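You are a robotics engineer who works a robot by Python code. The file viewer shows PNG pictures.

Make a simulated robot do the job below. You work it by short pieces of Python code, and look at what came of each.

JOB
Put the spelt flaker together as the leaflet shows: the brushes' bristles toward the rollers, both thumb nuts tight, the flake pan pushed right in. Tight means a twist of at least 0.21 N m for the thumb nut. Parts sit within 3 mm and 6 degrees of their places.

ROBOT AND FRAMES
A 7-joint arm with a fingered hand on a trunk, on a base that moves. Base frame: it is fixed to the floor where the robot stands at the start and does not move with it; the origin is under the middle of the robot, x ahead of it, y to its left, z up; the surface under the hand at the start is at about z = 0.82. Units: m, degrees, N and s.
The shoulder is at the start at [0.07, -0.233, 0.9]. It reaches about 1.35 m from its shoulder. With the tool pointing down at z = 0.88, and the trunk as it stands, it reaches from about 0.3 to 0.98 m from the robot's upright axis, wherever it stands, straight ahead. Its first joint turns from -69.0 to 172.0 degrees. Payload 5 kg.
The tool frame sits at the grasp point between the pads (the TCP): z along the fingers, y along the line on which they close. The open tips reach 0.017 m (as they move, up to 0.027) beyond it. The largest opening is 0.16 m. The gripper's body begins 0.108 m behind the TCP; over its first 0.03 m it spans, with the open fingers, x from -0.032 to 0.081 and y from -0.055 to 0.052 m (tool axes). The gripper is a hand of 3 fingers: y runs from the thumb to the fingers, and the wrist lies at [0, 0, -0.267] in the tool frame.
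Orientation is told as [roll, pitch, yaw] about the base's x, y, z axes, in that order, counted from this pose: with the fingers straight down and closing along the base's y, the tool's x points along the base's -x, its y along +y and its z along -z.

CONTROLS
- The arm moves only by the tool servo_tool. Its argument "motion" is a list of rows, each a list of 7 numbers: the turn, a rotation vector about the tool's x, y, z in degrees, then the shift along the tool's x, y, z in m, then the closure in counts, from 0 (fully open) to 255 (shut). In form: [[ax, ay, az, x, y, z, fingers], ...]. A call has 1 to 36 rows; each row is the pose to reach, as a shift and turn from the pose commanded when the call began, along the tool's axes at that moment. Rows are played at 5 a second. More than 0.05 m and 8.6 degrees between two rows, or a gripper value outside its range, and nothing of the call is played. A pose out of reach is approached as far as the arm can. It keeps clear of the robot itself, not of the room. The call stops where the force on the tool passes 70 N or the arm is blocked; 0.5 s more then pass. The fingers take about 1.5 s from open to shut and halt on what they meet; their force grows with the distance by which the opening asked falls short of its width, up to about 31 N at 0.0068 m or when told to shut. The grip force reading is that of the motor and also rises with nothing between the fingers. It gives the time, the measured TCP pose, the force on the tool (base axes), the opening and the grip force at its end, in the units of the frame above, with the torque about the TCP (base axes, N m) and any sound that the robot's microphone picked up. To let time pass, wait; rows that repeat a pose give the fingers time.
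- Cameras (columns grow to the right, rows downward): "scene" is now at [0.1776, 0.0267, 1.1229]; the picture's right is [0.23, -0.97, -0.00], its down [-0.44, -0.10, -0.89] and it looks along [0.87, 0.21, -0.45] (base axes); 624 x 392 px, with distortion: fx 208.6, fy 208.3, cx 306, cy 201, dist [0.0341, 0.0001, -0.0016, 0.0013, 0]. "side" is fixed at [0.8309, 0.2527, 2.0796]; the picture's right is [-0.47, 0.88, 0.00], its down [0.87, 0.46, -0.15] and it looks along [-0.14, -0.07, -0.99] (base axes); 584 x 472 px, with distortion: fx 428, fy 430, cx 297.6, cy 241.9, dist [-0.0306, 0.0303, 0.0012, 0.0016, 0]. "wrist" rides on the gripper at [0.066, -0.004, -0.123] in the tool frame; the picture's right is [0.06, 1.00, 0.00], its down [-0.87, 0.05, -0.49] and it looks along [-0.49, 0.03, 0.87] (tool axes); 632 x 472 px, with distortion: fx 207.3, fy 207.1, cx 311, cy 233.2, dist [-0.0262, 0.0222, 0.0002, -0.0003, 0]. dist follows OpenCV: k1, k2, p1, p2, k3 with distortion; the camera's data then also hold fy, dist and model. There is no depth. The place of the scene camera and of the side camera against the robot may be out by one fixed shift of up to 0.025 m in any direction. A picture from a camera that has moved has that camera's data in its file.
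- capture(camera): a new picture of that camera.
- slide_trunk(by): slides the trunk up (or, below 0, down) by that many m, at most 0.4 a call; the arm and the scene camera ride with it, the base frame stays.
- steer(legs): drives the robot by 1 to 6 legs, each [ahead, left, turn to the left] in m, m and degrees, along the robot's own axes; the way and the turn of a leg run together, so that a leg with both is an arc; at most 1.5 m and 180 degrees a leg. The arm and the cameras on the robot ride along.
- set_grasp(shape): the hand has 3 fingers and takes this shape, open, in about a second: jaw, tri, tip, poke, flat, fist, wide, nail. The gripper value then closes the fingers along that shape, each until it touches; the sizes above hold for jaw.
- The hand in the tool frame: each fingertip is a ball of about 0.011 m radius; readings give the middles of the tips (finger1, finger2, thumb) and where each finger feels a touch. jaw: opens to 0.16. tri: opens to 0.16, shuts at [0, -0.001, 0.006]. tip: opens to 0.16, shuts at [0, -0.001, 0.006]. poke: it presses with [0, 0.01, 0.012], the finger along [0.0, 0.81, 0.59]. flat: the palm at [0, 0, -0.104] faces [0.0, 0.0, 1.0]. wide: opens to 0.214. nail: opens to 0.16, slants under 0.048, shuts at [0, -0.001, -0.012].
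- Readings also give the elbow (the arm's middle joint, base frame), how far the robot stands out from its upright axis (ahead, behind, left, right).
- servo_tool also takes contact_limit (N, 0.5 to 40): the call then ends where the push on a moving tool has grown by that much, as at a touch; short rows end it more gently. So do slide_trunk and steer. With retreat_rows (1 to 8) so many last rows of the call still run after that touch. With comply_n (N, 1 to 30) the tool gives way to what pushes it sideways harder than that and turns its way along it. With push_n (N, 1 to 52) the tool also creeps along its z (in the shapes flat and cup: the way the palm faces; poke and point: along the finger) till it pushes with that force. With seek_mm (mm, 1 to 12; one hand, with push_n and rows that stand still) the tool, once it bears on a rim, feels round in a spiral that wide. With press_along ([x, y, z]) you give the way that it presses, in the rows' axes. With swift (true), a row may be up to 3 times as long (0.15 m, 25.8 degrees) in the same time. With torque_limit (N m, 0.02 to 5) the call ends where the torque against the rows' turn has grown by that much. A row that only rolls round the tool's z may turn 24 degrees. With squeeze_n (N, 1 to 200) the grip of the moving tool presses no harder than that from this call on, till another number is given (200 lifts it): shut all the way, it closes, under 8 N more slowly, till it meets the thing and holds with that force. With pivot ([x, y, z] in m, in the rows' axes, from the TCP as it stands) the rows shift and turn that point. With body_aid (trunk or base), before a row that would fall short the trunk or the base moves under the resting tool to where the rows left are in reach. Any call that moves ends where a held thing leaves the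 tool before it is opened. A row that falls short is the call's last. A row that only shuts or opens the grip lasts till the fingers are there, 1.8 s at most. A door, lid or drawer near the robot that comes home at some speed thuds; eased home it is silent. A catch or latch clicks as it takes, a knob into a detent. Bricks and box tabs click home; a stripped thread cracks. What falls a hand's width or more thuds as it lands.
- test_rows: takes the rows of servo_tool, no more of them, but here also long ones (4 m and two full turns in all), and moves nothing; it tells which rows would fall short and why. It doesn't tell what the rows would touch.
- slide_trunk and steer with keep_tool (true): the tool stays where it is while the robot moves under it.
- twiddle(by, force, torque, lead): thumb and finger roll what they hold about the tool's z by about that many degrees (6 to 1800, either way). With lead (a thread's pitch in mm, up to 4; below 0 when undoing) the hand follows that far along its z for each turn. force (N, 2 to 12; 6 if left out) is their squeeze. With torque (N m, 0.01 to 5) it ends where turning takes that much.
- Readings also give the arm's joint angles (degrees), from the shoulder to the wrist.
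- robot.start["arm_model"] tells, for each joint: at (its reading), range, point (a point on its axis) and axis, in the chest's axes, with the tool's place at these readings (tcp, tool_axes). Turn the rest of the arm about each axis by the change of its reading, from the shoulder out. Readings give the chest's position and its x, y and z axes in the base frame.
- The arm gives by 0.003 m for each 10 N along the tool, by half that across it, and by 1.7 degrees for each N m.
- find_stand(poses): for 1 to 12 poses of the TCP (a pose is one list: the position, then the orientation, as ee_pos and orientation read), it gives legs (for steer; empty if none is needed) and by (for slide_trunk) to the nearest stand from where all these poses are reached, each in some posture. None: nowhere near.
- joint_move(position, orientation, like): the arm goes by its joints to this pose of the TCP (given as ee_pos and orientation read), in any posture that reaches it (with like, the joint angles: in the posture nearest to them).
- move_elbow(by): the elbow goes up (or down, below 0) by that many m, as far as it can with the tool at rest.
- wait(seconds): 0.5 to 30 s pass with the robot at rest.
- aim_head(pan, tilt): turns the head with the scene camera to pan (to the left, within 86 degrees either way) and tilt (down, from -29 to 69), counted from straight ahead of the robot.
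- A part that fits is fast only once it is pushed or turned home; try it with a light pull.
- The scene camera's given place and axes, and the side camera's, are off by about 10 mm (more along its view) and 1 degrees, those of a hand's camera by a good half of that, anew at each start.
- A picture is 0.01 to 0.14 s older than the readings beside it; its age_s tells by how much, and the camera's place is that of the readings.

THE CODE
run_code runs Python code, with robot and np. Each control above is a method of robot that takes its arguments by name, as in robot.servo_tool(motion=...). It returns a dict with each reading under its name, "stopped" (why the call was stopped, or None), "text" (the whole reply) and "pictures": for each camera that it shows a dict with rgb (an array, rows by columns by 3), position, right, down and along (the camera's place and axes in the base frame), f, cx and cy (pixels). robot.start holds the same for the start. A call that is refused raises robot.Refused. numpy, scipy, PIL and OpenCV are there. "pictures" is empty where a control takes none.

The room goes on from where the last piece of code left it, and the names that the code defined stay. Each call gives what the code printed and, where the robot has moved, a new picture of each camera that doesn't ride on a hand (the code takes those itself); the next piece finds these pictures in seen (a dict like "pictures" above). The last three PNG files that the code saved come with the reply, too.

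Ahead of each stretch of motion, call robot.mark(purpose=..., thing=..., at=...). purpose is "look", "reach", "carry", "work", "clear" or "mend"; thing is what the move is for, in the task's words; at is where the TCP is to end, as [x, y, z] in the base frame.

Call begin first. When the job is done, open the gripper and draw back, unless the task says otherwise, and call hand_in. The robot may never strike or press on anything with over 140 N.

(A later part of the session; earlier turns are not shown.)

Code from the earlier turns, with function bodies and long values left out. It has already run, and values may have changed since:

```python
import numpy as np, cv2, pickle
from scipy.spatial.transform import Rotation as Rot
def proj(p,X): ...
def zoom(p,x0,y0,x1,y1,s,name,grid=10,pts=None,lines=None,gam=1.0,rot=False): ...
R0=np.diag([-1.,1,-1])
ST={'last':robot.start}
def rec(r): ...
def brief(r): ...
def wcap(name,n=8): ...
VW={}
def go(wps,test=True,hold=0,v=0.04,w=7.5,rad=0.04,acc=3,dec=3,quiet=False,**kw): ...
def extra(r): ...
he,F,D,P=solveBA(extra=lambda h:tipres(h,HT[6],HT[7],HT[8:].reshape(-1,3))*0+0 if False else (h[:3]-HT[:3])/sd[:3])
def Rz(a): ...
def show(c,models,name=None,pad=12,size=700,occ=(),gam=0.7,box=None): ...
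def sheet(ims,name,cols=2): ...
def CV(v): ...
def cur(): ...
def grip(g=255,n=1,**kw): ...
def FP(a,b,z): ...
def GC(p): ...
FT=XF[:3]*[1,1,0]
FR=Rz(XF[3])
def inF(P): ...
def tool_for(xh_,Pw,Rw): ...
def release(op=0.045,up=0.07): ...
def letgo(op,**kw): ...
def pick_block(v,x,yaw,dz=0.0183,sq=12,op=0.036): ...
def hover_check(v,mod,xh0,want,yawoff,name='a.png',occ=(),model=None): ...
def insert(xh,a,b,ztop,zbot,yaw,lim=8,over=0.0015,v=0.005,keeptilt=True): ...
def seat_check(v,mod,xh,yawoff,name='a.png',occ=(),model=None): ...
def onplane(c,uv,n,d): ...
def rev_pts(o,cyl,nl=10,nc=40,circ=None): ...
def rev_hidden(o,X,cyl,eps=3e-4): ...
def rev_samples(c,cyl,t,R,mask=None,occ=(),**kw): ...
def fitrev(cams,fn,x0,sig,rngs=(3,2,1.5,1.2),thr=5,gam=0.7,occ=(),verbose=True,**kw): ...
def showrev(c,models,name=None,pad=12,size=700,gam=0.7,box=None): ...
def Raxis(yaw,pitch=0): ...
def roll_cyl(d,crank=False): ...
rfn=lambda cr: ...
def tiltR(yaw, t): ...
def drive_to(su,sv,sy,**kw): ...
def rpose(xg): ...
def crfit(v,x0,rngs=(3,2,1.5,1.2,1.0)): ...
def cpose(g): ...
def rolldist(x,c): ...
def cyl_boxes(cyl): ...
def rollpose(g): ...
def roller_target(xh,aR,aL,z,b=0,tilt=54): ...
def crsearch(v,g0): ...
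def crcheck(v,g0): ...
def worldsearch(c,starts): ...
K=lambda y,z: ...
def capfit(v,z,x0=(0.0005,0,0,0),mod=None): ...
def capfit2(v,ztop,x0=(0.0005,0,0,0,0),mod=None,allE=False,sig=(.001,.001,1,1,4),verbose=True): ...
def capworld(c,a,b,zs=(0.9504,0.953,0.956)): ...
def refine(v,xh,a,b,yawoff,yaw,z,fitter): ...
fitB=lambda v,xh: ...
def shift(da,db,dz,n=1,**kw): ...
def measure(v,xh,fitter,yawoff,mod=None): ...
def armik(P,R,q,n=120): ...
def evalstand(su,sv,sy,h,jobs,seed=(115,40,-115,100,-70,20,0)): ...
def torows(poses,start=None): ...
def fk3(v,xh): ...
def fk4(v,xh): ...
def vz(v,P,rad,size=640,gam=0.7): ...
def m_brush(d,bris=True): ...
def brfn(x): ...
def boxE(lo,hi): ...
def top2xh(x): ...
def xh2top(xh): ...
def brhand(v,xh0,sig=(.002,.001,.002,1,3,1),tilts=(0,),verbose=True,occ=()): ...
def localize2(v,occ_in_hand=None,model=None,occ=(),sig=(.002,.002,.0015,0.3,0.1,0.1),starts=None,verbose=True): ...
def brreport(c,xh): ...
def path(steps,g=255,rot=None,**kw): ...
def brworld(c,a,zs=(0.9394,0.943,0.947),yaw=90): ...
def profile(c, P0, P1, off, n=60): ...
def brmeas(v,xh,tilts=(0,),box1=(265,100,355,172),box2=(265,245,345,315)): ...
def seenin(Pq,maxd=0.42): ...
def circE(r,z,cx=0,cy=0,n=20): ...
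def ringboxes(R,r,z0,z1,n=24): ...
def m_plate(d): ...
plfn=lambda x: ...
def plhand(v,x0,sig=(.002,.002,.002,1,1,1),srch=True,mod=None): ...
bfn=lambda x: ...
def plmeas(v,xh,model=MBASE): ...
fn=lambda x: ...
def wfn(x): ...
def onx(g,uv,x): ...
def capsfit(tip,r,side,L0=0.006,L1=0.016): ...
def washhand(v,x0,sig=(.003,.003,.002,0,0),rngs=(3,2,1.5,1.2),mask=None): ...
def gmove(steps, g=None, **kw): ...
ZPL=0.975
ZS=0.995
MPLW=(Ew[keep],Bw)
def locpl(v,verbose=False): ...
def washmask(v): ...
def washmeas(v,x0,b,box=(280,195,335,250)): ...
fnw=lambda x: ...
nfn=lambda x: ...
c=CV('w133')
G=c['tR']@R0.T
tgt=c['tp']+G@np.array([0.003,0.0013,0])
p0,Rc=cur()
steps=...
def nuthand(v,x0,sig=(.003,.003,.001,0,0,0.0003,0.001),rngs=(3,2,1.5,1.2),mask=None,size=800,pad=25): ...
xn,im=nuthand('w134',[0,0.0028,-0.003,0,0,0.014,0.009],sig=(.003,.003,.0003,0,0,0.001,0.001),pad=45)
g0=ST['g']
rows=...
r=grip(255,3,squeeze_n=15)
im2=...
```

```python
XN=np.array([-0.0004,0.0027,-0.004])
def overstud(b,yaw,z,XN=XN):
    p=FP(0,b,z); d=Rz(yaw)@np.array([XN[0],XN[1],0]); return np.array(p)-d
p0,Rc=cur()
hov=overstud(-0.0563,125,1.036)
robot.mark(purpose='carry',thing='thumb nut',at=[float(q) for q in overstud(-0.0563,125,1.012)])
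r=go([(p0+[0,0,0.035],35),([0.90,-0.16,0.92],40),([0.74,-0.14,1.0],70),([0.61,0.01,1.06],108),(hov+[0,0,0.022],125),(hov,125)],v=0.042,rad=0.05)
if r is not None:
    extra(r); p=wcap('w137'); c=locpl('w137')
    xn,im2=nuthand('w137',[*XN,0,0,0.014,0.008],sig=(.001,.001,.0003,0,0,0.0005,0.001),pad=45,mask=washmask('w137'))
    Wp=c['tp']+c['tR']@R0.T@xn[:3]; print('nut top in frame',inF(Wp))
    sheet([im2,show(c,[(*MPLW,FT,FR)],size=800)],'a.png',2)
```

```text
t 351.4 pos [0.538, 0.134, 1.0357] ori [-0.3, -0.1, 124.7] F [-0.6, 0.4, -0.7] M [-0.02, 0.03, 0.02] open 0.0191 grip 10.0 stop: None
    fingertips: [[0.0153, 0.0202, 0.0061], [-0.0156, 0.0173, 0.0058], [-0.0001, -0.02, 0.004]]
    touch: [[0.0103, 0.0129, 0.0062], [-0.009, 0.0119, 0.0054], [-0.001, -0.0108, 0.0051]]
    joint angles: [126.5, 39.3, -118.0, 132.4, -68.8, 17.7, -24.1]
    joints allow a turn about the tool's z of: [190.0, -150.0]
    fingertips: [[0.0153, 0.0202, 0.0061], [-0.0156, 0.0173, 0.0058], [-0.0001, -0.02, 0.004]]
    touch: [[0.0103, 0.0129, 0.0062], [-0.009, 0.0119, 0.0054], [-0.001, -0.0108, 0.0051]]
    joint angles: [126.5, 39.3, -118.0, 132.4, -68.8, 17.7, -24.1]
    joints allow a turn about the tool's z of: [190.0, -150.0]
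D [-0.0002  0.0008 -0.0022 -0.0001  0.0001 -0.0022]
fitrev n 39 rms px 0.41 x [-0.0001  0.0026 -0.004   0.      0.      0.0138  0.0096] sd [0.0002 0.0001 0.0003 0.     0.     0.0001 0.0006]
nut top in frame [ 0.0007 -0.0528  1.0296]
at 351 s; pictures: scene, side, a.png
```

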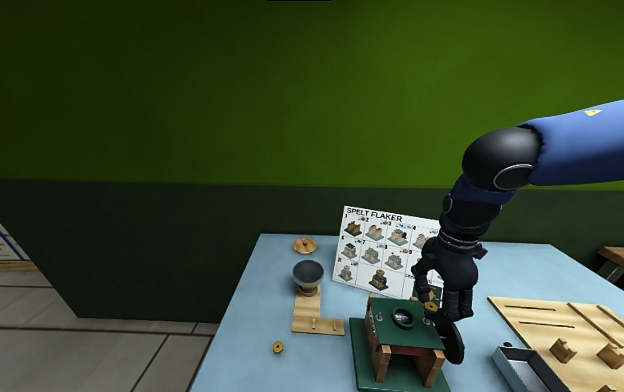

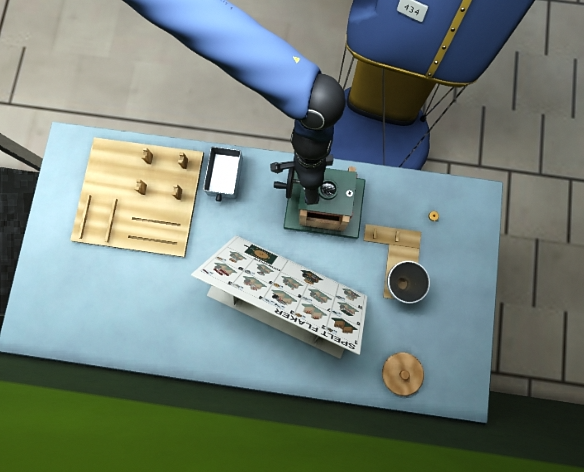

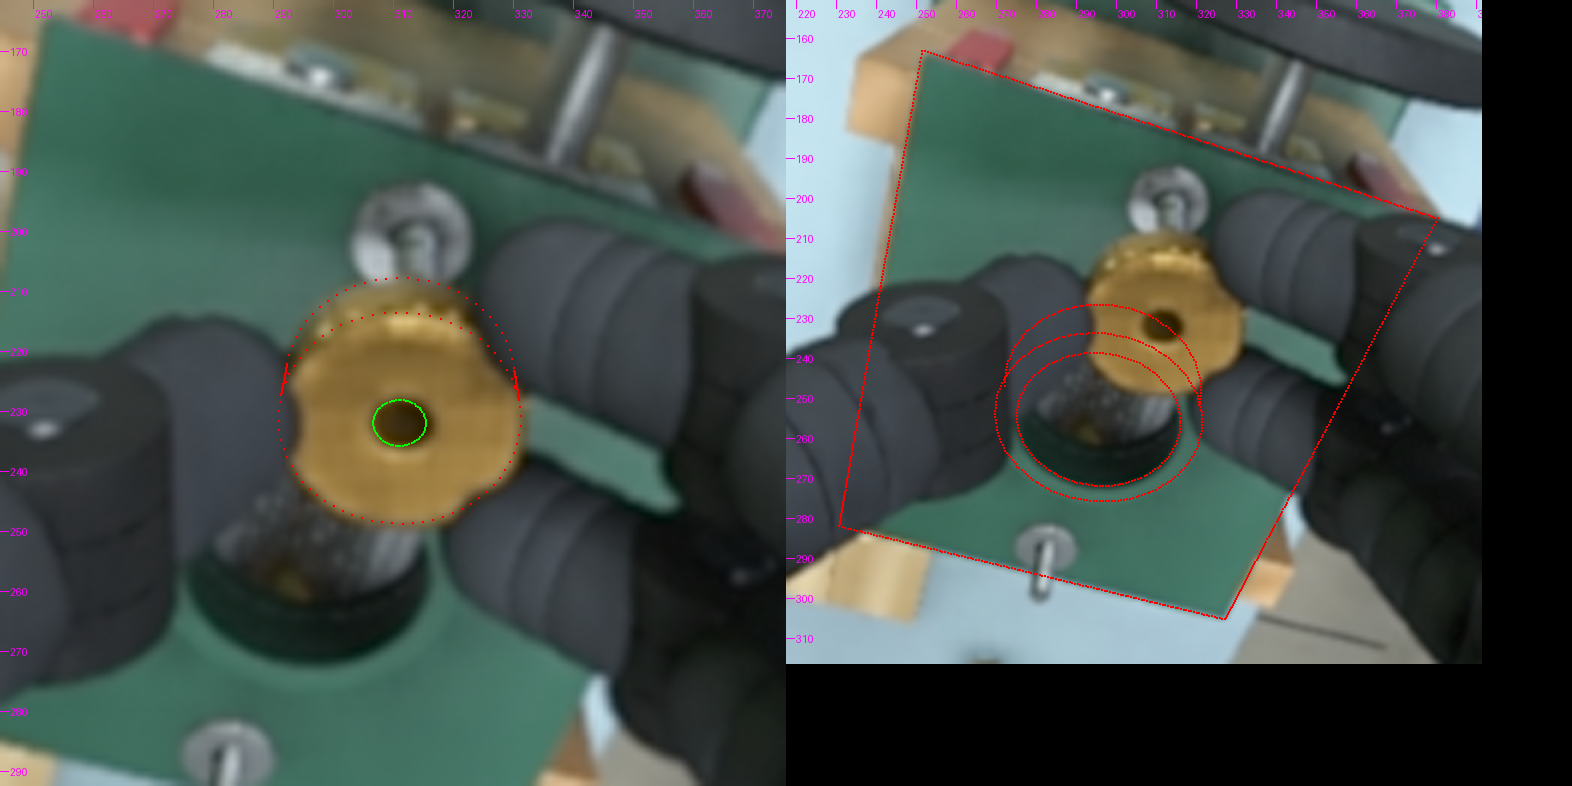

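```python
def nutmeas(v,b,box=(275,180,350,260)):
    global XN
    c=locpl(v)
    xn,im2=nuthand(v,[*XN,0,0,0.014,0.009],sig=(.001,.001,.0002,0,0,0.0003,0.001),pad=45,mask=washmask(v),size=700)
    Wp=c['tp']+c['tR']@R0.T@xn[:3]; print('nut top in frame',inF(Wp),'tool z in frame',FR.T@c['tR'][:,2])
    im3=showrev(c,[([[ZS-0.001,ZS,0.0021]],FP(0,b,0),FR),([[ZPL,ZS-0.001,0.003]],FP(0,b,0),FR),([[ZPL,ZS-0.001,0.003]],FP(0,-b,0),FR)],size=700,box=box,gam=0.6)
    sheet([im2,im3,zoom(VW[v],*box,9,None,gam=0.6,grid=10),show(c,[(*MPLW,FT,FR)],size=700)],'a.png',2); return xn,c,inF(Wp)
da,db=-0.0007,-0.0035
r=path([(da*0.6,db*0.6,-0.004),(da,db,-0.010),(da,db,-0.014),(da,db,-0.0155)],contact_limit=2.5)
p=wcap('w138'); xn,c,nf=nutmeas('w138',-0.0563)
```

```text
t 352.5 pos [0.5391, 0.1302, 1.0202] ori [-0.2, -0.2, 124.7] F [0.0, 0.2, -0.8] M [-0.04, -0.01, 0.01] open 0.0191 grip 10.4 stop: None
   F in frame [ 0.0684  0.1879 -0.8   ] M [-0.041   0.0043  0.01  ]
D [ 0.      0.0019 -0.0017 -0.0001 -0.     -0.0013]
fitrev n 39 rms px 0.40 x [ 0.      0.0027 -0.004   0.      0.      0.014   0.0095] sd [0.0002 0.0001 0.0002 0.     0.     0.0001 0.0006]
nut top in frame [ 0.0007 -0.0562  1.0146] tool z in frame [ 0.0026  0.0044 -1.    ]
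None origin 275 180 scale 9 (u=x0+X/s-.5)
at 353 s; pictures: scene, side, a.png
```

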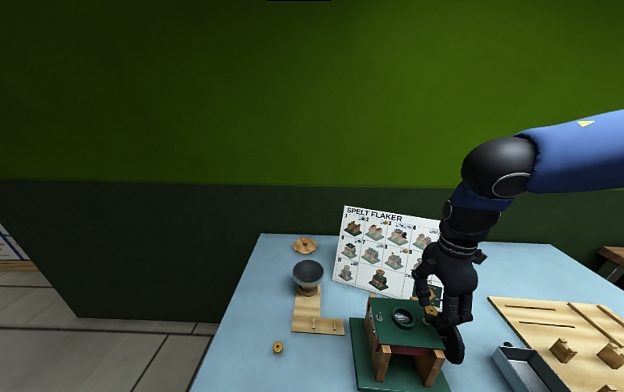

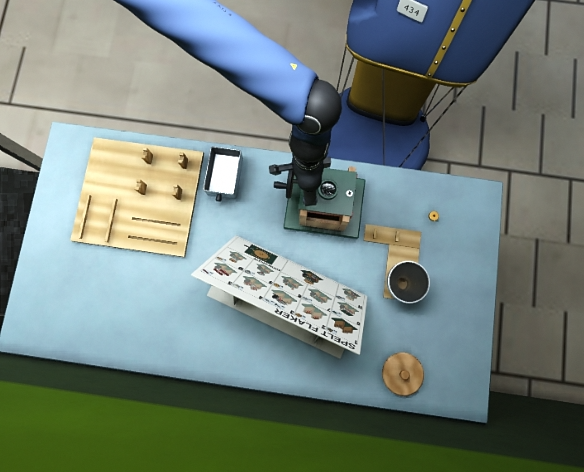

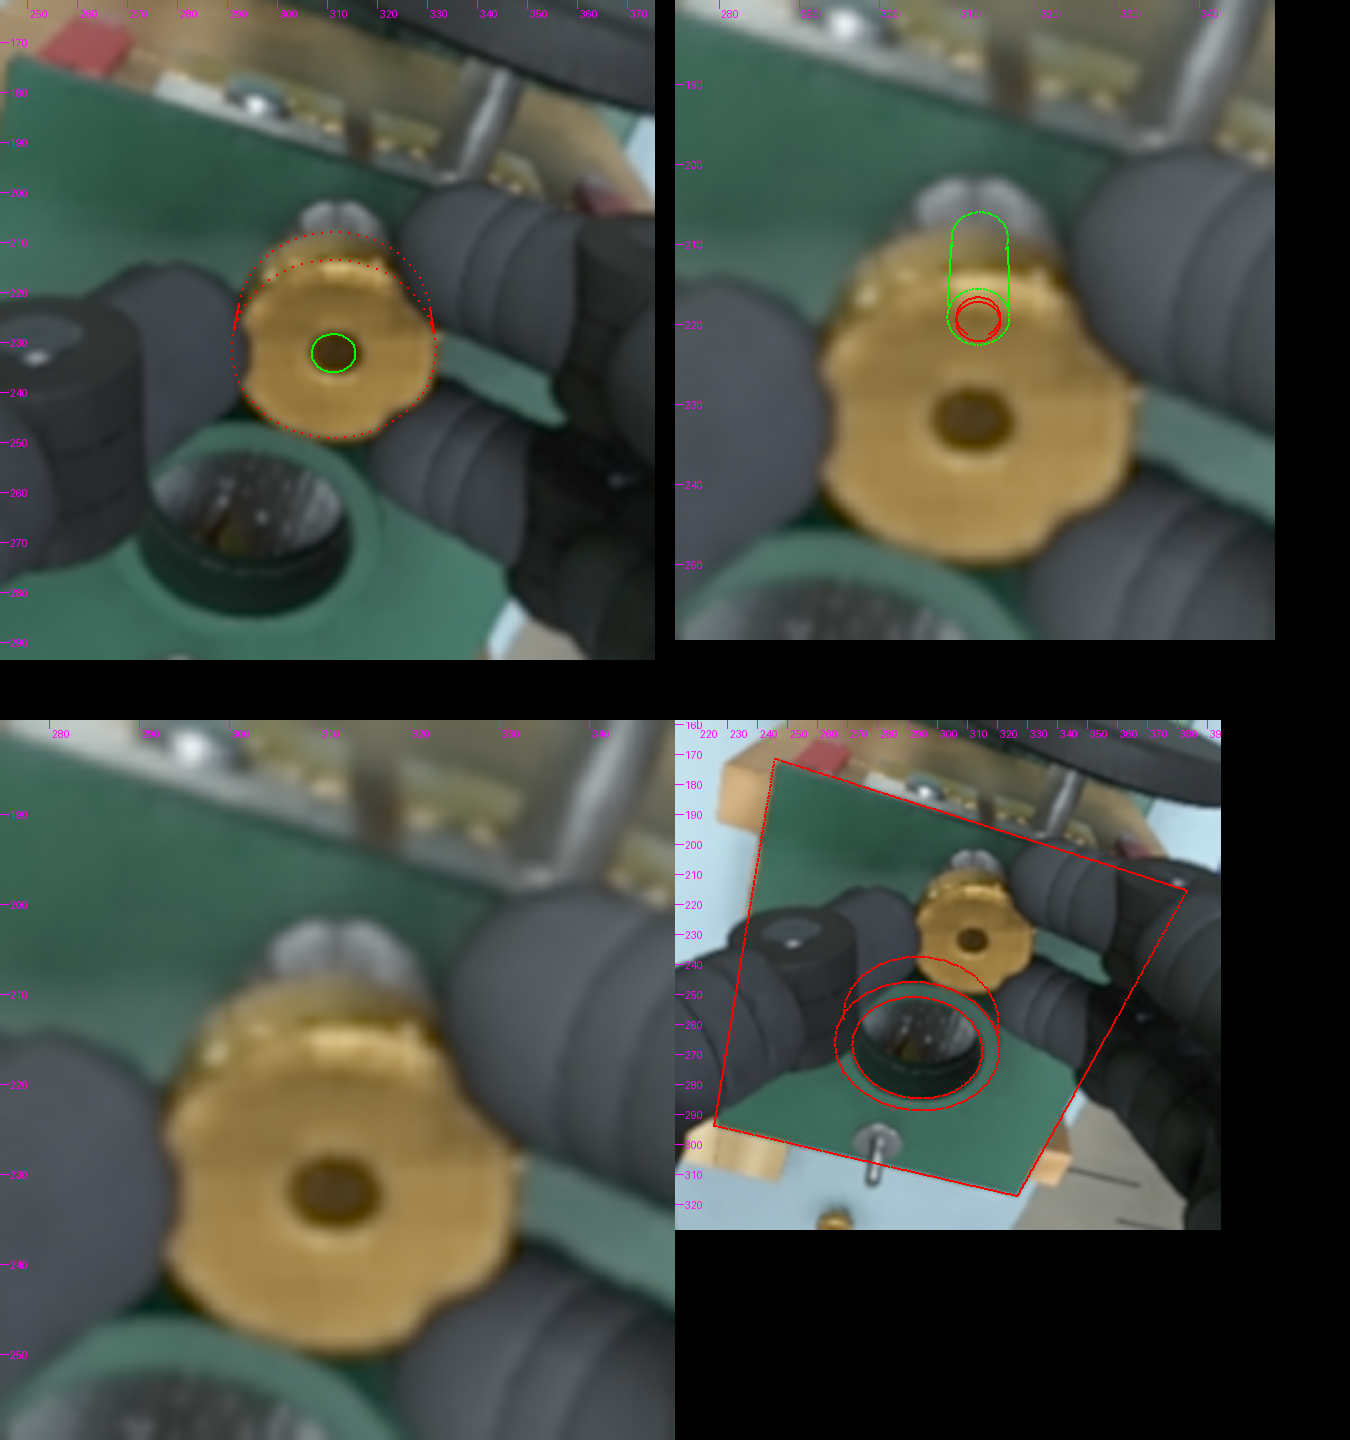

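```python
da,db=-0.0005,0
r=path([(da,db,-0.002),(da,db,-0.004),(da,db,-0.006),(da,db,-0.008),(da,db,-0.010),(da,db,-0.012)],contact_limit=2.5); extra(r)
p=wcap('w139'); xn,c,nf=nutmeas('w139',-0.0563)
```

```text
t 354.1 pos [0.5394, 0.1282, 1.0147] ori [-0.2, -0.2, 124.7] F [-0.1, 0.3, 1.1] M [0.0, -0.01, -0.02] open 0.0186 grip 12.6 stop: stopped in row 5: the force on the tool changed by as much as was asked; the commanded pose now lies on the row's line, as far along as the tool got
   F in frame [0.0086 0.3161 1.1   ] M [-0.0034 -0.0094 -0.02  ]
    fingertips: [[0.0163, 0.0192, 0.0057], [-0.0156, 0.0173, 0.0058], [-0.0001, -0.02, 0.004]]
    touch: [[0.01, 0.0132, 0.006], [-0.0104, 0.0124, 0.0061], [-0.0009, -0.0112, 0.0049]]
    joint angles: [125.3, 39.6, -119.4, 132.5, -68.0, 15.6, -24.5]
    joints allow a turn about the tool's z of: [190.0, -140.0]
    stopped in row 5: the force on the tool changed by as much as was asked; the commanded pose now lies on the row's line, as far along as the tool got
D [ 0.0003  0.0025 -0.0015  0.0001  0.     -0.0001]
fitrev n 40 rms px 0.59 x [ 0.0006  0.0029 -0.004   0.      0.      0.0141  0.013 ] sd [0.0002 0.0002 0.0002 0.     0.     0.0001 0.0008]
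nut top in frame [-0.     -0.0571  1.0093] tool z in frame [ 0.003   0.0043 -1.    ]
None origin 275 180 scale 9 (u=x0+X/s-.5)
at 354 s; pictures: scene, side, a.png
```

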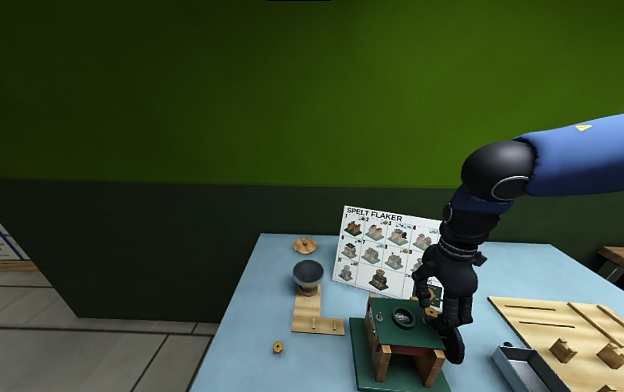

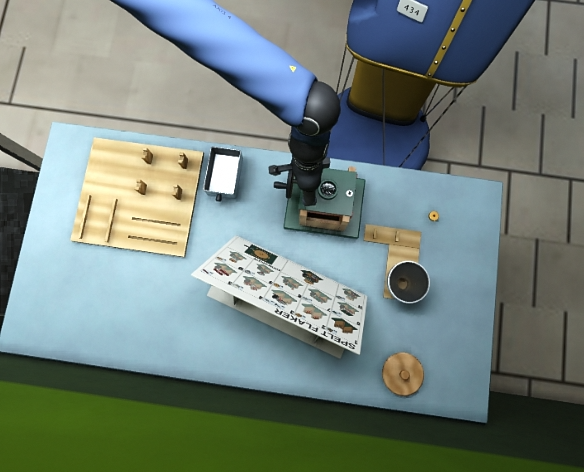

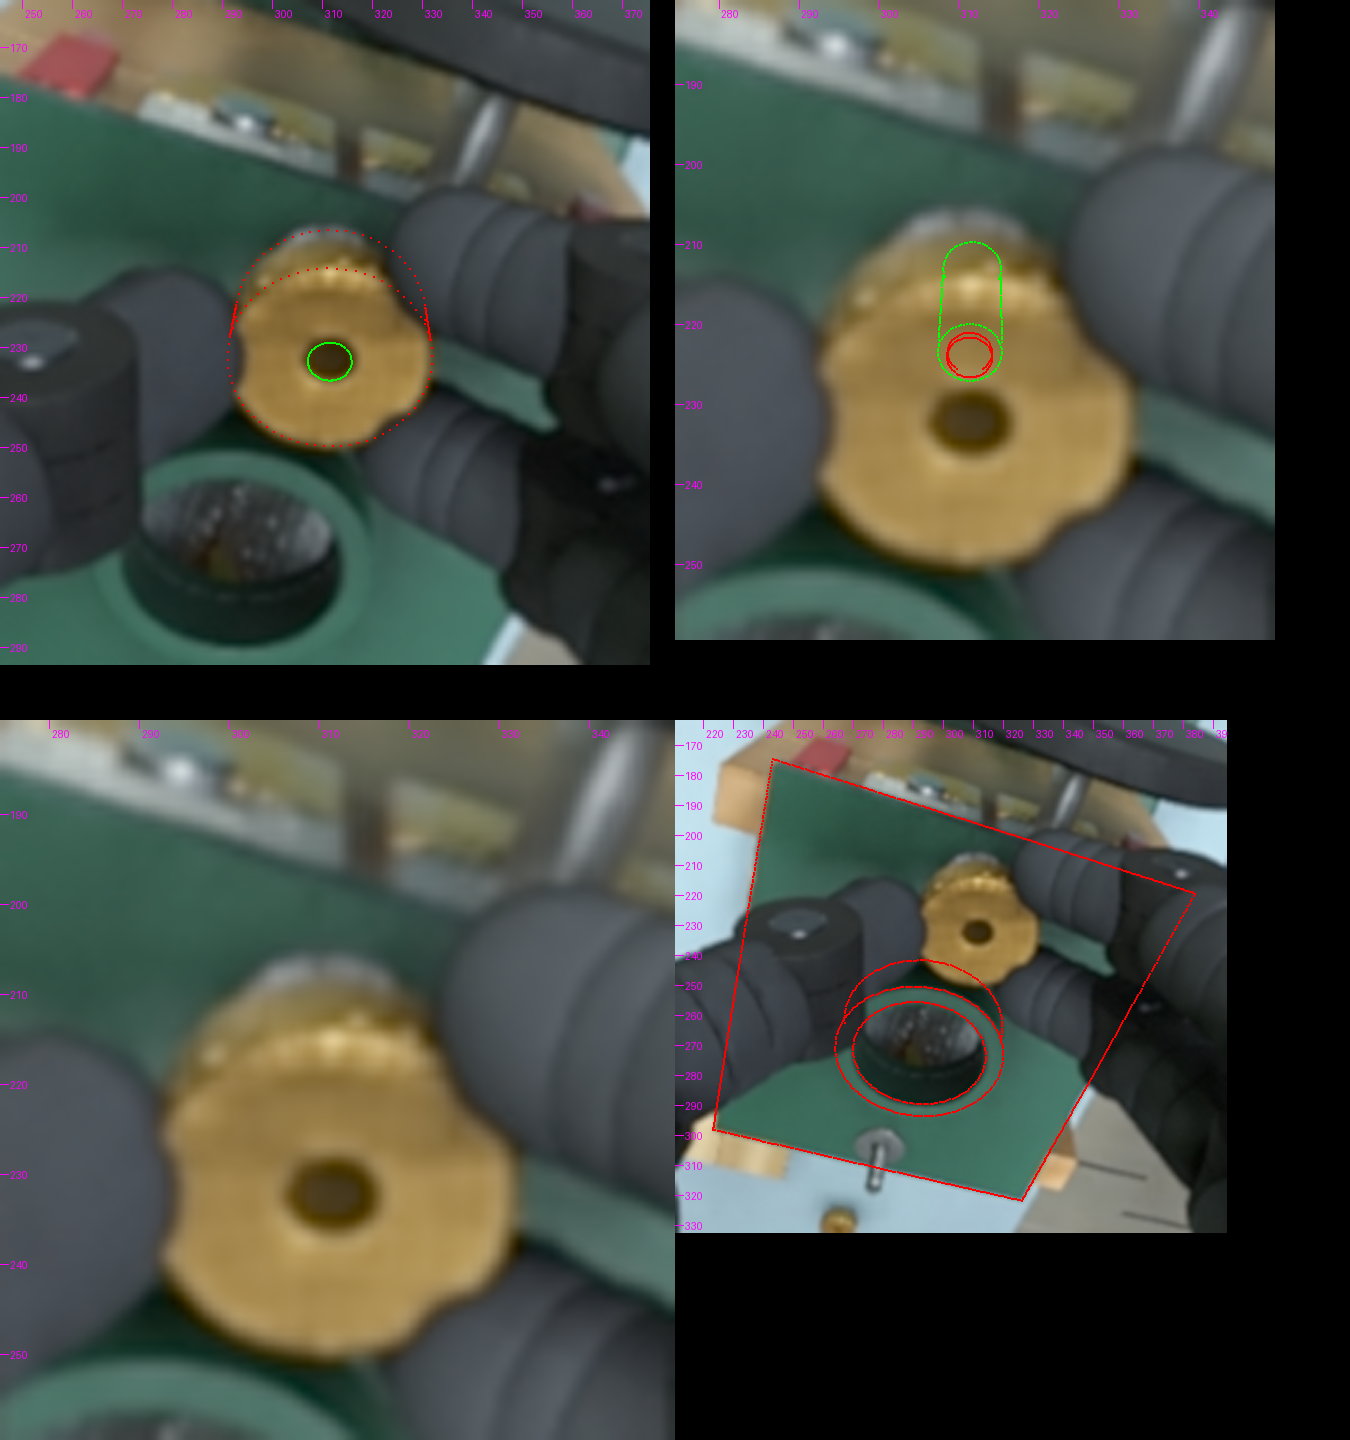

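```python
robot.mark(purpose='work',thing='thumb nut',at=[float(q) for q in overstud(-0.0563,125,0.996)])
_,Rc=cur(); d=Rc.T@(FR@np.array([0,0.0006,0])); d[2]=0
angs=[4,16,36,56,76,96,116,136,154,165,170]
rows=[[0,0,float(a),float(d[0]),float(d[1]),0,255] for a in angs]
try:
    r=rec(robot.servo_tool(motion=rows,pivot=[0,0.0028,0.01],push_n=2.5,torque_limit=0.12)); brief(r); extra(r); print(r['text'])
    p=wcap('w140'); xn,c,nf=nutmeas('w140',-0.0563)
except robot.Refused as e: print('refused',e)
```

```text
t 357.3 pos [0.5349, 0.1276, 1.0144] ori [0.2, 0.2, -45.2] F [-1.0, 1.4, 1.7] M [-0.03, -0.01, 0.01] open 0.0186 grip 15.1 stop: None
    fingertips: [[0.0163, 0.0192, 0.0057], [-0.0156, 0.0173, 0.0058], [-0.0001, -0.02, 0.004]]
    touch: [[0.0094, 0.0135, 0.0062], [-0.0103, 0.013, 0.0063], [-0.0002, -0.0112, 0.0046]]
    joint angles: [117.1, 42.5, -108.4, 132.8, -76.8, 14.5, 145.1]
    joints allow a turn about the tool's z of: [20.0, -310.0]
time_s: 357.3
ee_pos: [0.5349, 0.1276, 1.0144]
orientation: [0.2, 0.2, -45.2]
ft_force: [-1.0, 1.4, 1.7]
moment: [-0.03, -0.01, 0.01]
opening: 0.0186
grip_force: 15.1
shape: tip
fingertips: [[0.0163, 0.0192, 0.0057], [-0.0156, 0.0173, 0.0058], [-0.0001, -0.02, 0.004]]
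touch: [[0.0094, 0.0135, 0.0062], [-0.0103, 0.013, 0.0063], [-0.0002, -0.0112, 0.0046]]
joint angles: [117.1, 42.5, -108.4, 132.8, -76.8, 14.5, 145.1]
elbow: [0.5173, -0.2973, 1.4598]
joints allow a turn about the tool's z of: [20.0, -310.0]
trunk travel left (down, up): [-0.66, 0.28]
robot x, y, heading: [-0.0535, 0.1956, 11.3]
stands out: [0.637, 0.28, 0.28, 0.682]
chest position: [-0.0459, 0.1916, 1.2698]
chest axes: [[0.9817, 0.1902, -0.0038], [-0.1902, 0.9817, 0.0038], [0.0045, -0.003, 1.0]]
head pan, tilt: [13.3, 26.7]
D [-0.0008  0.0004 -0.0007  0.0022  0.0001  0.0009]
fitrev n 38 rms px 0.27 x [ 0.0006  0.0027 -0.004   0.      0.      0.0139  0.0096] sd [0.0002 0.0001 0.0002 0.     0.     0.0001 0.0005]
nut top in frame [ 0.0003 -0.0572  1.0097] tool z in frame [ 0.0025  0.0064 -1.    ]
None origin 275 180 scale 9 (u=x0+X/s-.5)
at 357 s; pictures: scene, side, a.png
```

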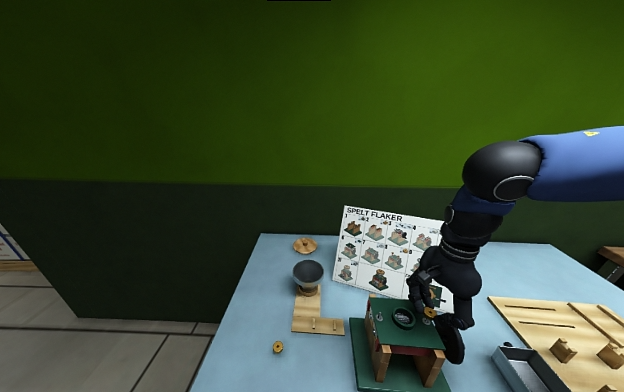

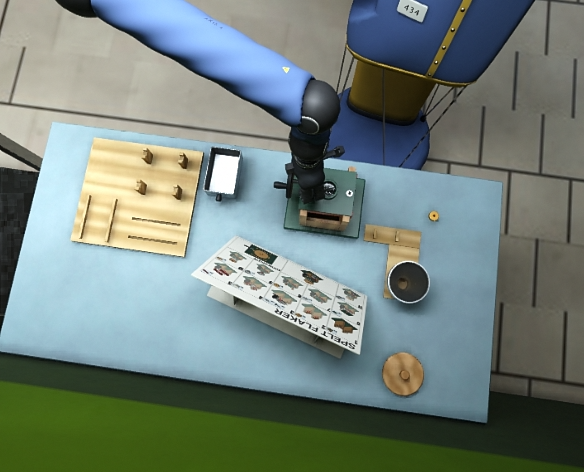

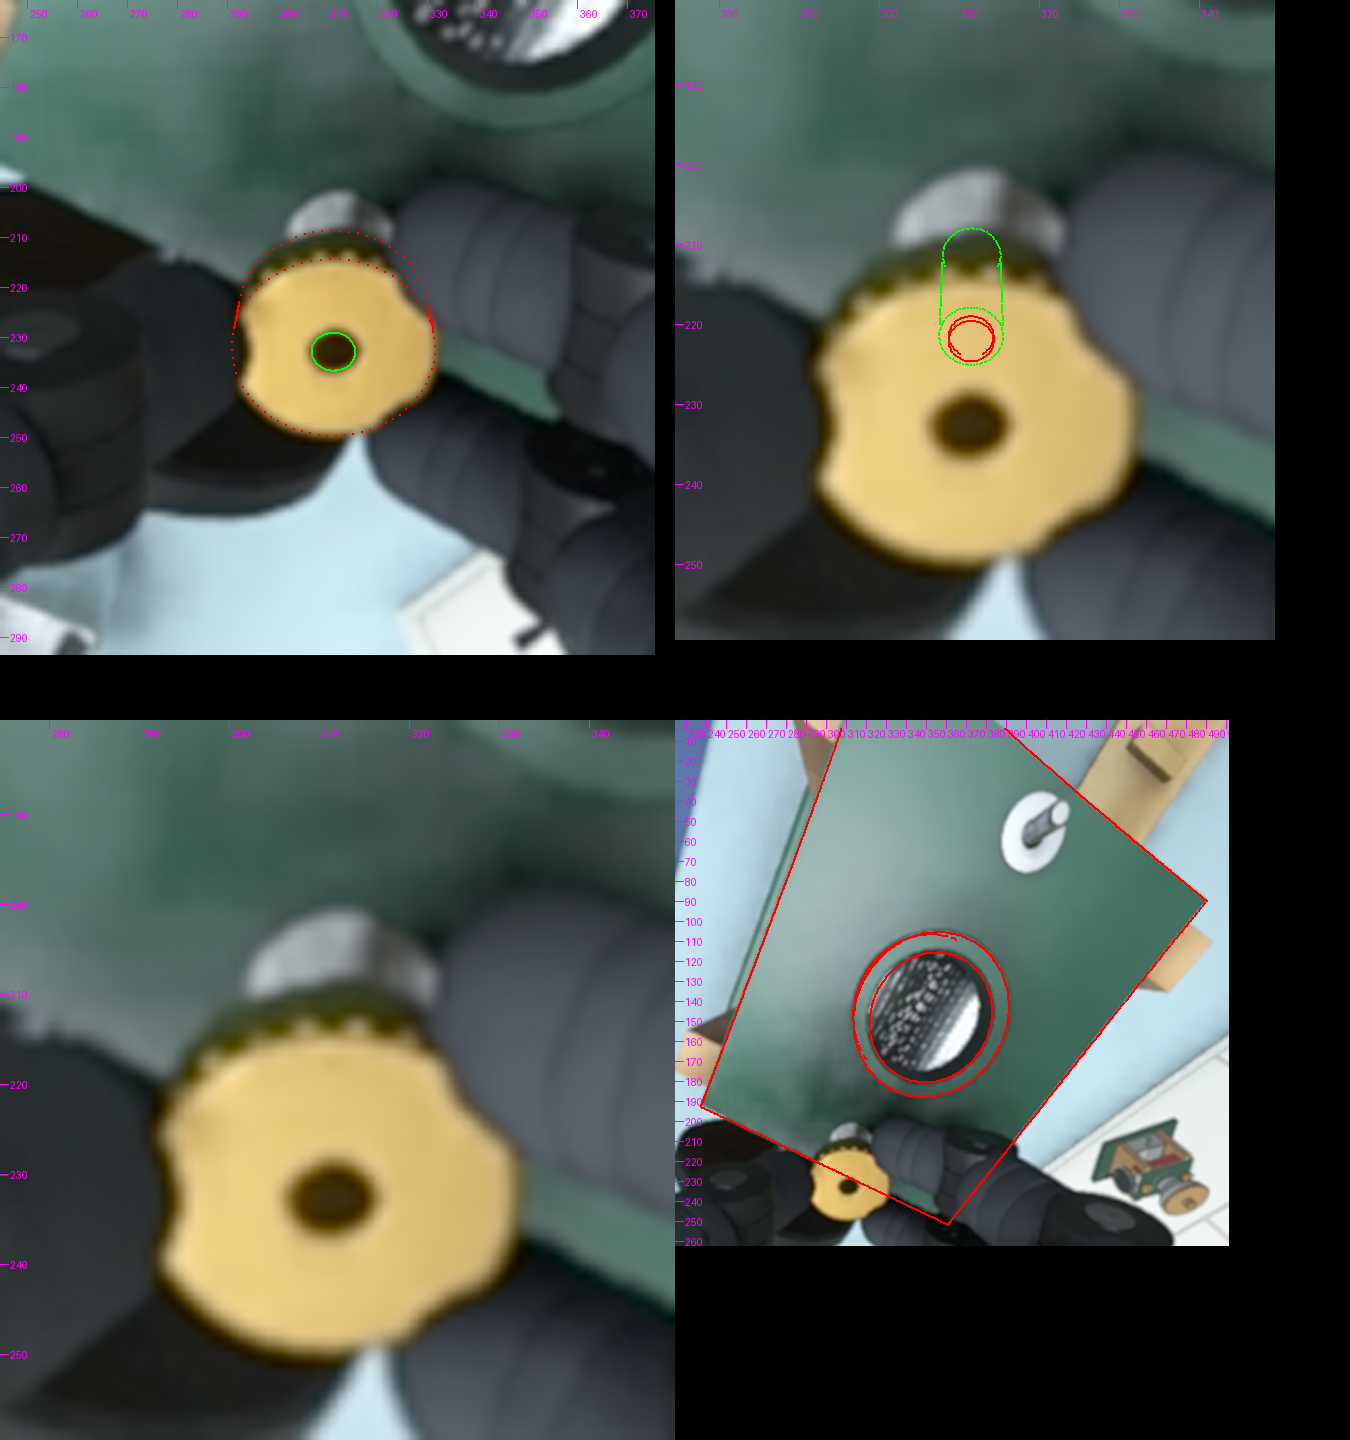

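```python
r=path([(0,0.0004,0.001),(0,0.0004,0.002),(0,0.0004,0.003),(0,0.0004,0.003),(0,0.0004,0.003)],contact_limit=4); extra(r)
p=wcap('w141'); xn,c,nf=nutmeas('w141',-0.0563)
```

```text
t 358.5 pos [0.5349, 0.1265, 1.0168] ori [0.1, 0.2, -45.1] F [-0.6, 0.7, -1.1] M [-0.03, -0.02, 0.0] open 0.0186 grip 15.2 stop: None
   F in frame [-0.3245  0.863  -1.1   ] M [-0.035  -0.0085  0.    ]
    mean force: [-0.24, 0.22, -0.52]
    fingertips: [[0.0163, 0.0192, 0.0057], [-0.0156, 0.0173, 0.0058], [-0.0001, -0.02, 0.004]]
    touch: [[0.0104, 0.0136, 0.0057], [-0.0099, 0.0125, 0.006], [-0.0009, -0.0107, 0.005]]
    joint angles: [121.5, 41.3, -113.9, 132.9, -72.5, 15.3, 145.2]
    joints allow a turn about the tool's z of: [20.0, -310.0]
D [-0.      0.0012 -0.0006  0.0018  0.      0.0008]
fitrev n 37 rms px 0.33 x [ 0.0005  0.0026 -0.004   0.      0.      0.014   0.009 ] sd [0.0002 0.0001 0.0002 0.     0.     0.0001 0.0005]
nut top in frame [ 0.0007 -0.0572  1.0122] tool z in frame [ 0.001   0.0053 -1.    ]
None origin 275 180 scale 9 (u=x0+X/s-.5)
at 359 s; pictures: scene, side, a.png
```

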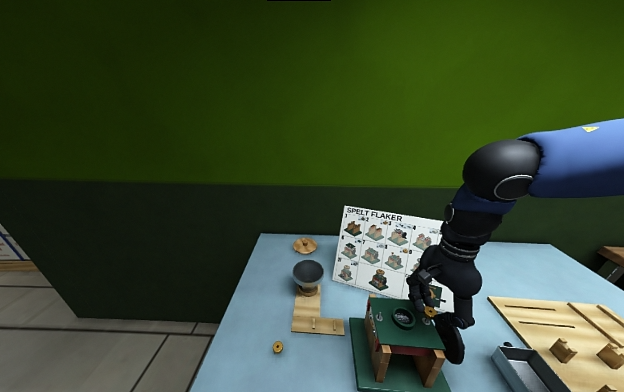

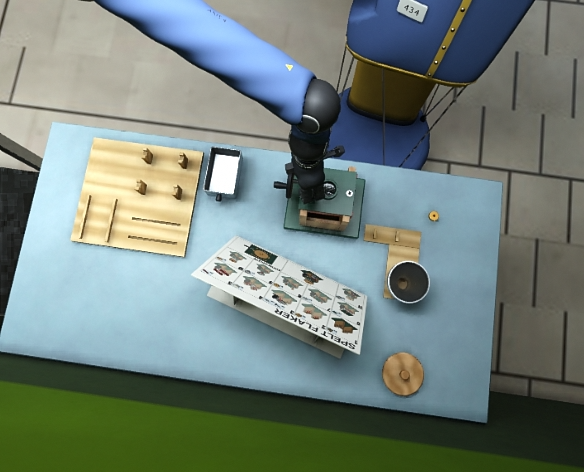

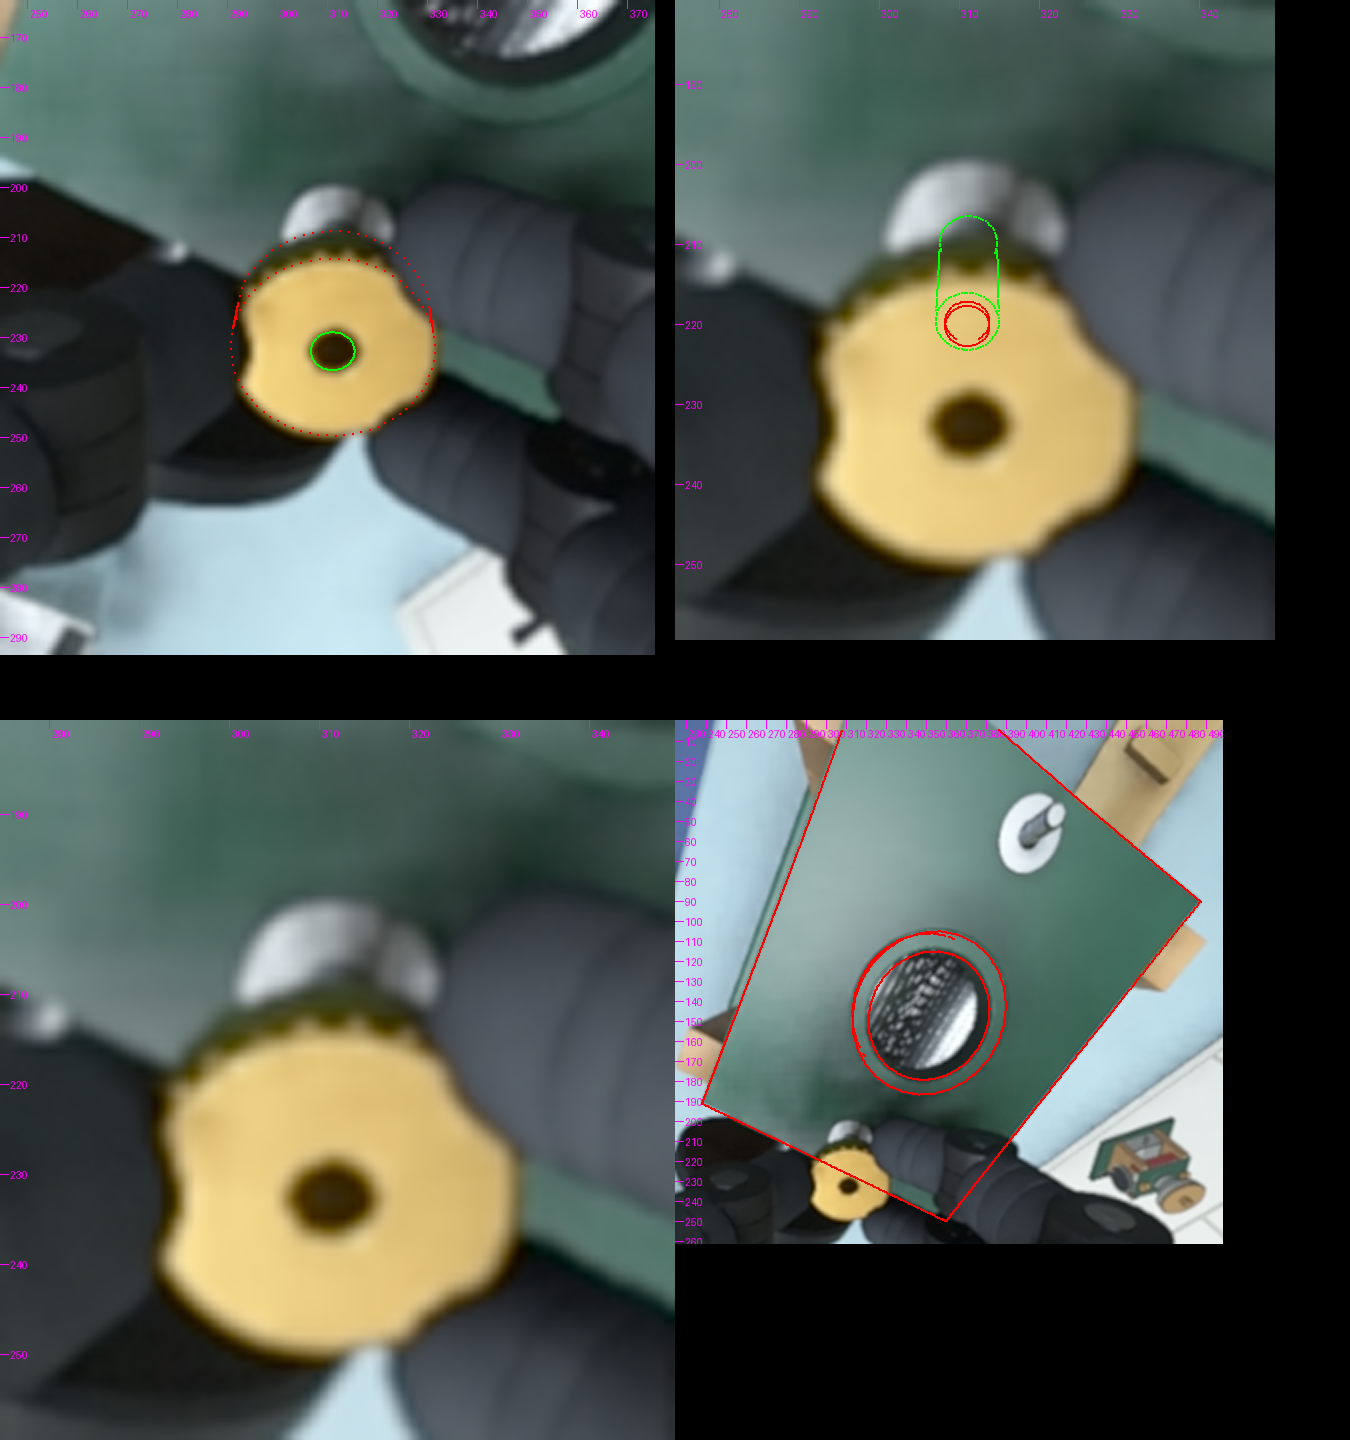

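```python
def studshow(v,b,size=480,rad=0.016):
    c=CV(v); uv=proj(c,FP(0,b,0.984))[0]; d=np.linalg.norm(np.array(FP(0,b,0.984))-c['position']); rp=rad/d*207*1.15
    box=(int(uv[0]-rp),int(uv[1]-rp),int(uv[0]+rp),int(uv[1]+rp))
    return showrev(c,[([[ZS-0.001,ZS,0.0021]],FP(0,b,0),FR),([[ZPL+0.0016,ZS-0.001,0.003]],FP(0,b,0),FR),([[ZPL,ZPL+0.0016,0.009]],FP(0,b,0),FR)],size=size,box=box,gam=0.6)
print([v for v in VW][-28:]); print([v for v in D][-25:])
ims=[studshow(v,-0.0563) for v in ['w132','w137','w138','w141']]+[studshow(v,0.0563) for v in ['w137','w138','w140','w141']]
sheet(ims,'a.png',4)
```

```text
['w114', 'w115', 'w116', 'w117', 'w118', 'w119', 'w120', 'w121', 'w122', 'w123', 'w124', 'w125', 'w126', 'w127', 'w128', 'w129', 'w130', 'w131', 'w132', 'w133', 'w134', 'w135', 'w136', 'w137', 'w138', 'w139', 'w140', 'w141']
['w82', 'w83', 'w84', 'w88', 'w89', 'w90', 'w91', 'w95', 'w96', 'w97', 'w98', 'w107', 'w108', 'w109', 'w127', 'w128', 'w129', 'w130', 'w131', 'w132', 'w137', 'w138', 'w139', 'w140', 'w141']
at 359 s; pictures: a.png
```

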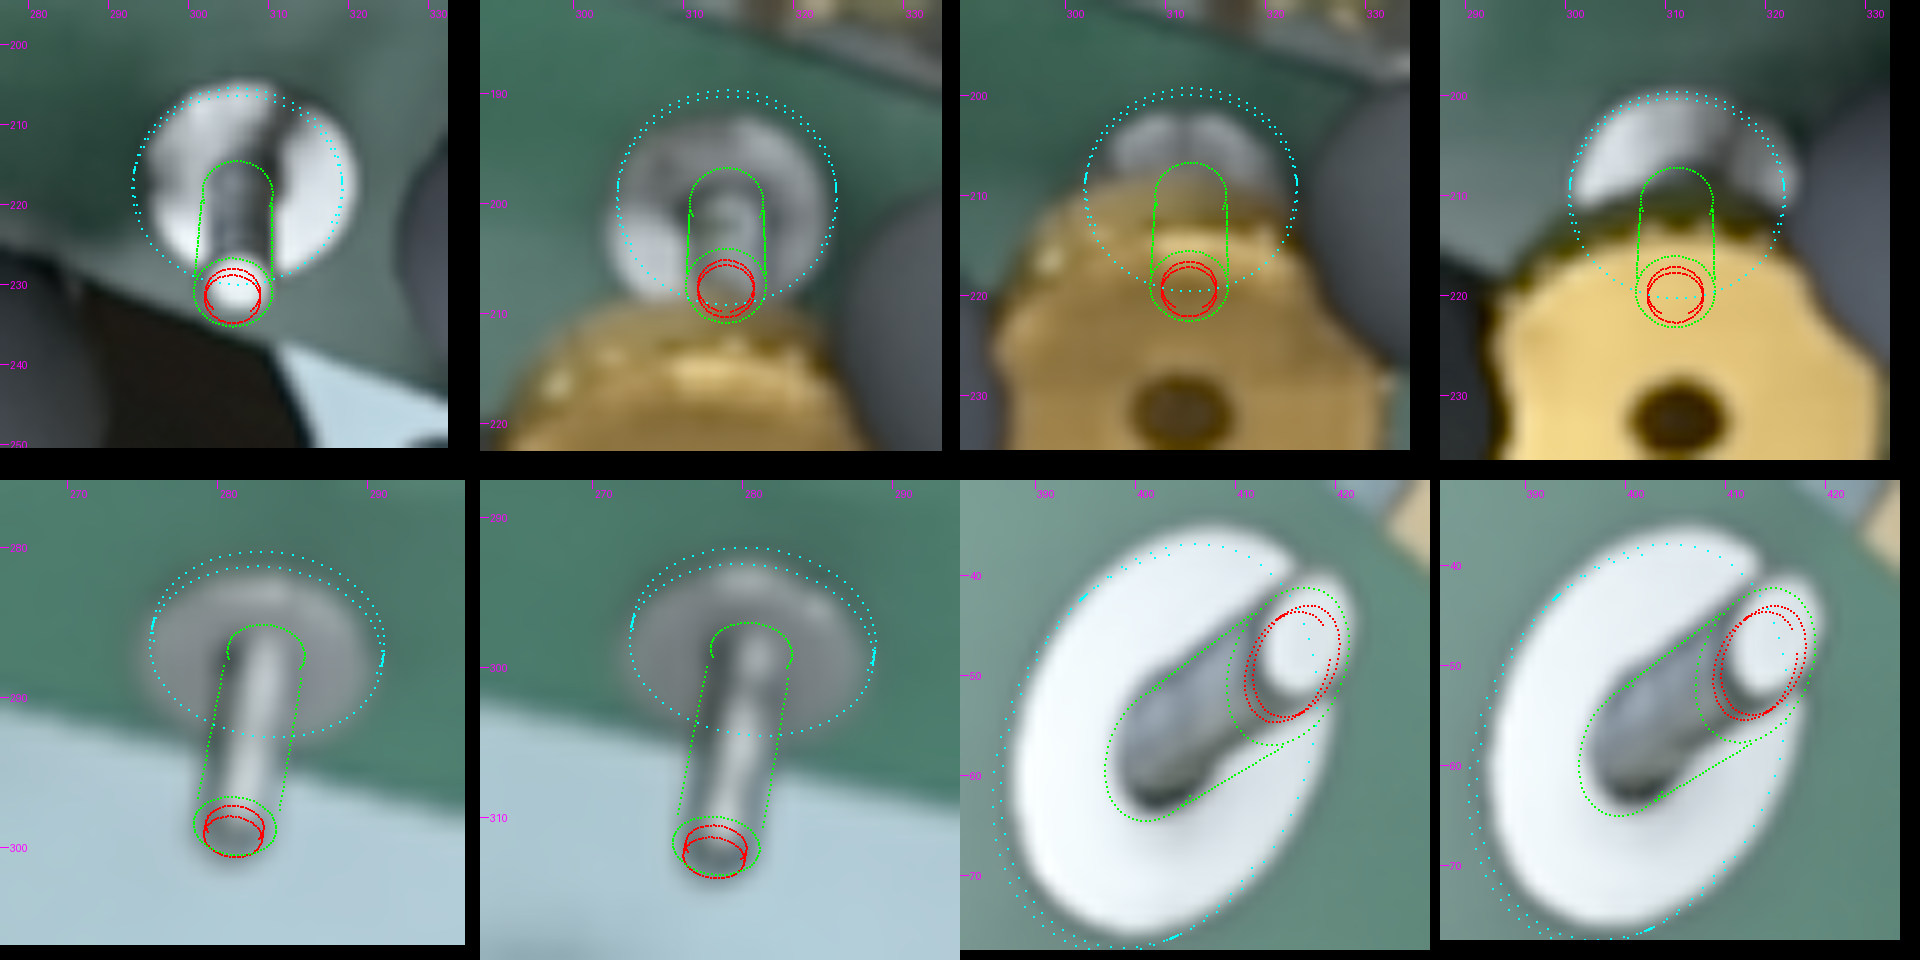

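```python
vs=['w127','w128','w129','w130','w131','w132','w137','w140','w141']
for v in vs: print(v,np.round(inF(CV(v)['position']),3),np.round(D[v],4))
def studraw(v,b,size=380,rad=0.016):
    c=CV(v); P=FP(0,b,0.986); uv=proj(c,P)[0]; d=np.linalg.norm(np.array(P)-c['position']); rp=rad/d*207*1.15
    import io,contextlib
    with contextlib.redirect_stdout(io.StringIO()): return zoom(c,int(uv[0]-rp),int(uv[1]-rp),int(uv[0]+rp),int(uv[1]+rp),int(size/(2*rp)),None,gam=0.6,grid=5)
sheet([studraw(v,-0.0563) for v in vs[:7]],'a.png',4)
sheet([studraw(v,0.0563) for v in vs],'b.png',5)
```

```text
w127 [-0.023  0.002  1.119] [-0.0009  0.001  -0.0013  0.0052 -0.0075  0.003 ]
w128 [-0.021  0.001  1.117] [ 0.0003  0.0016 -0.0009  0.005  -0.0078  0.0018]
w129 [-0.02   0.     1.112] [-0.0004  0.001  -0.0016  0.0044 -0.0104  0.0022]
w130 [-0.023  0.003  1.113] [-0.0004  0.001  -0.0006  0.0044 -0.0066  0.0016]
w131 [-0.023  0.003  1.108] [ 0.0007  0.0016 -0.0019  0.0021 -0.0088  0.0037]
w132 [-0.022  0.002  1.105] [-0.0004  0.0011 -0.0014  0.0026 -0.0084  0.0021]
w137 [ 0.021 -0.12   1.153] [-0.0002  0.0008 -0.0022 -0.0001  0.0001 -0.0022]
w140 [-0.032  0.005  1.134] [-0.0008  0.0004 -0.0007  0.0022  0.0001  0.0009]
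w141 [-0.032  0.005  1.136] [-0.      0.0012 -0.0006  0.0018  0.      0.0008]
at 359 s; pictures: a.png, b.png
```

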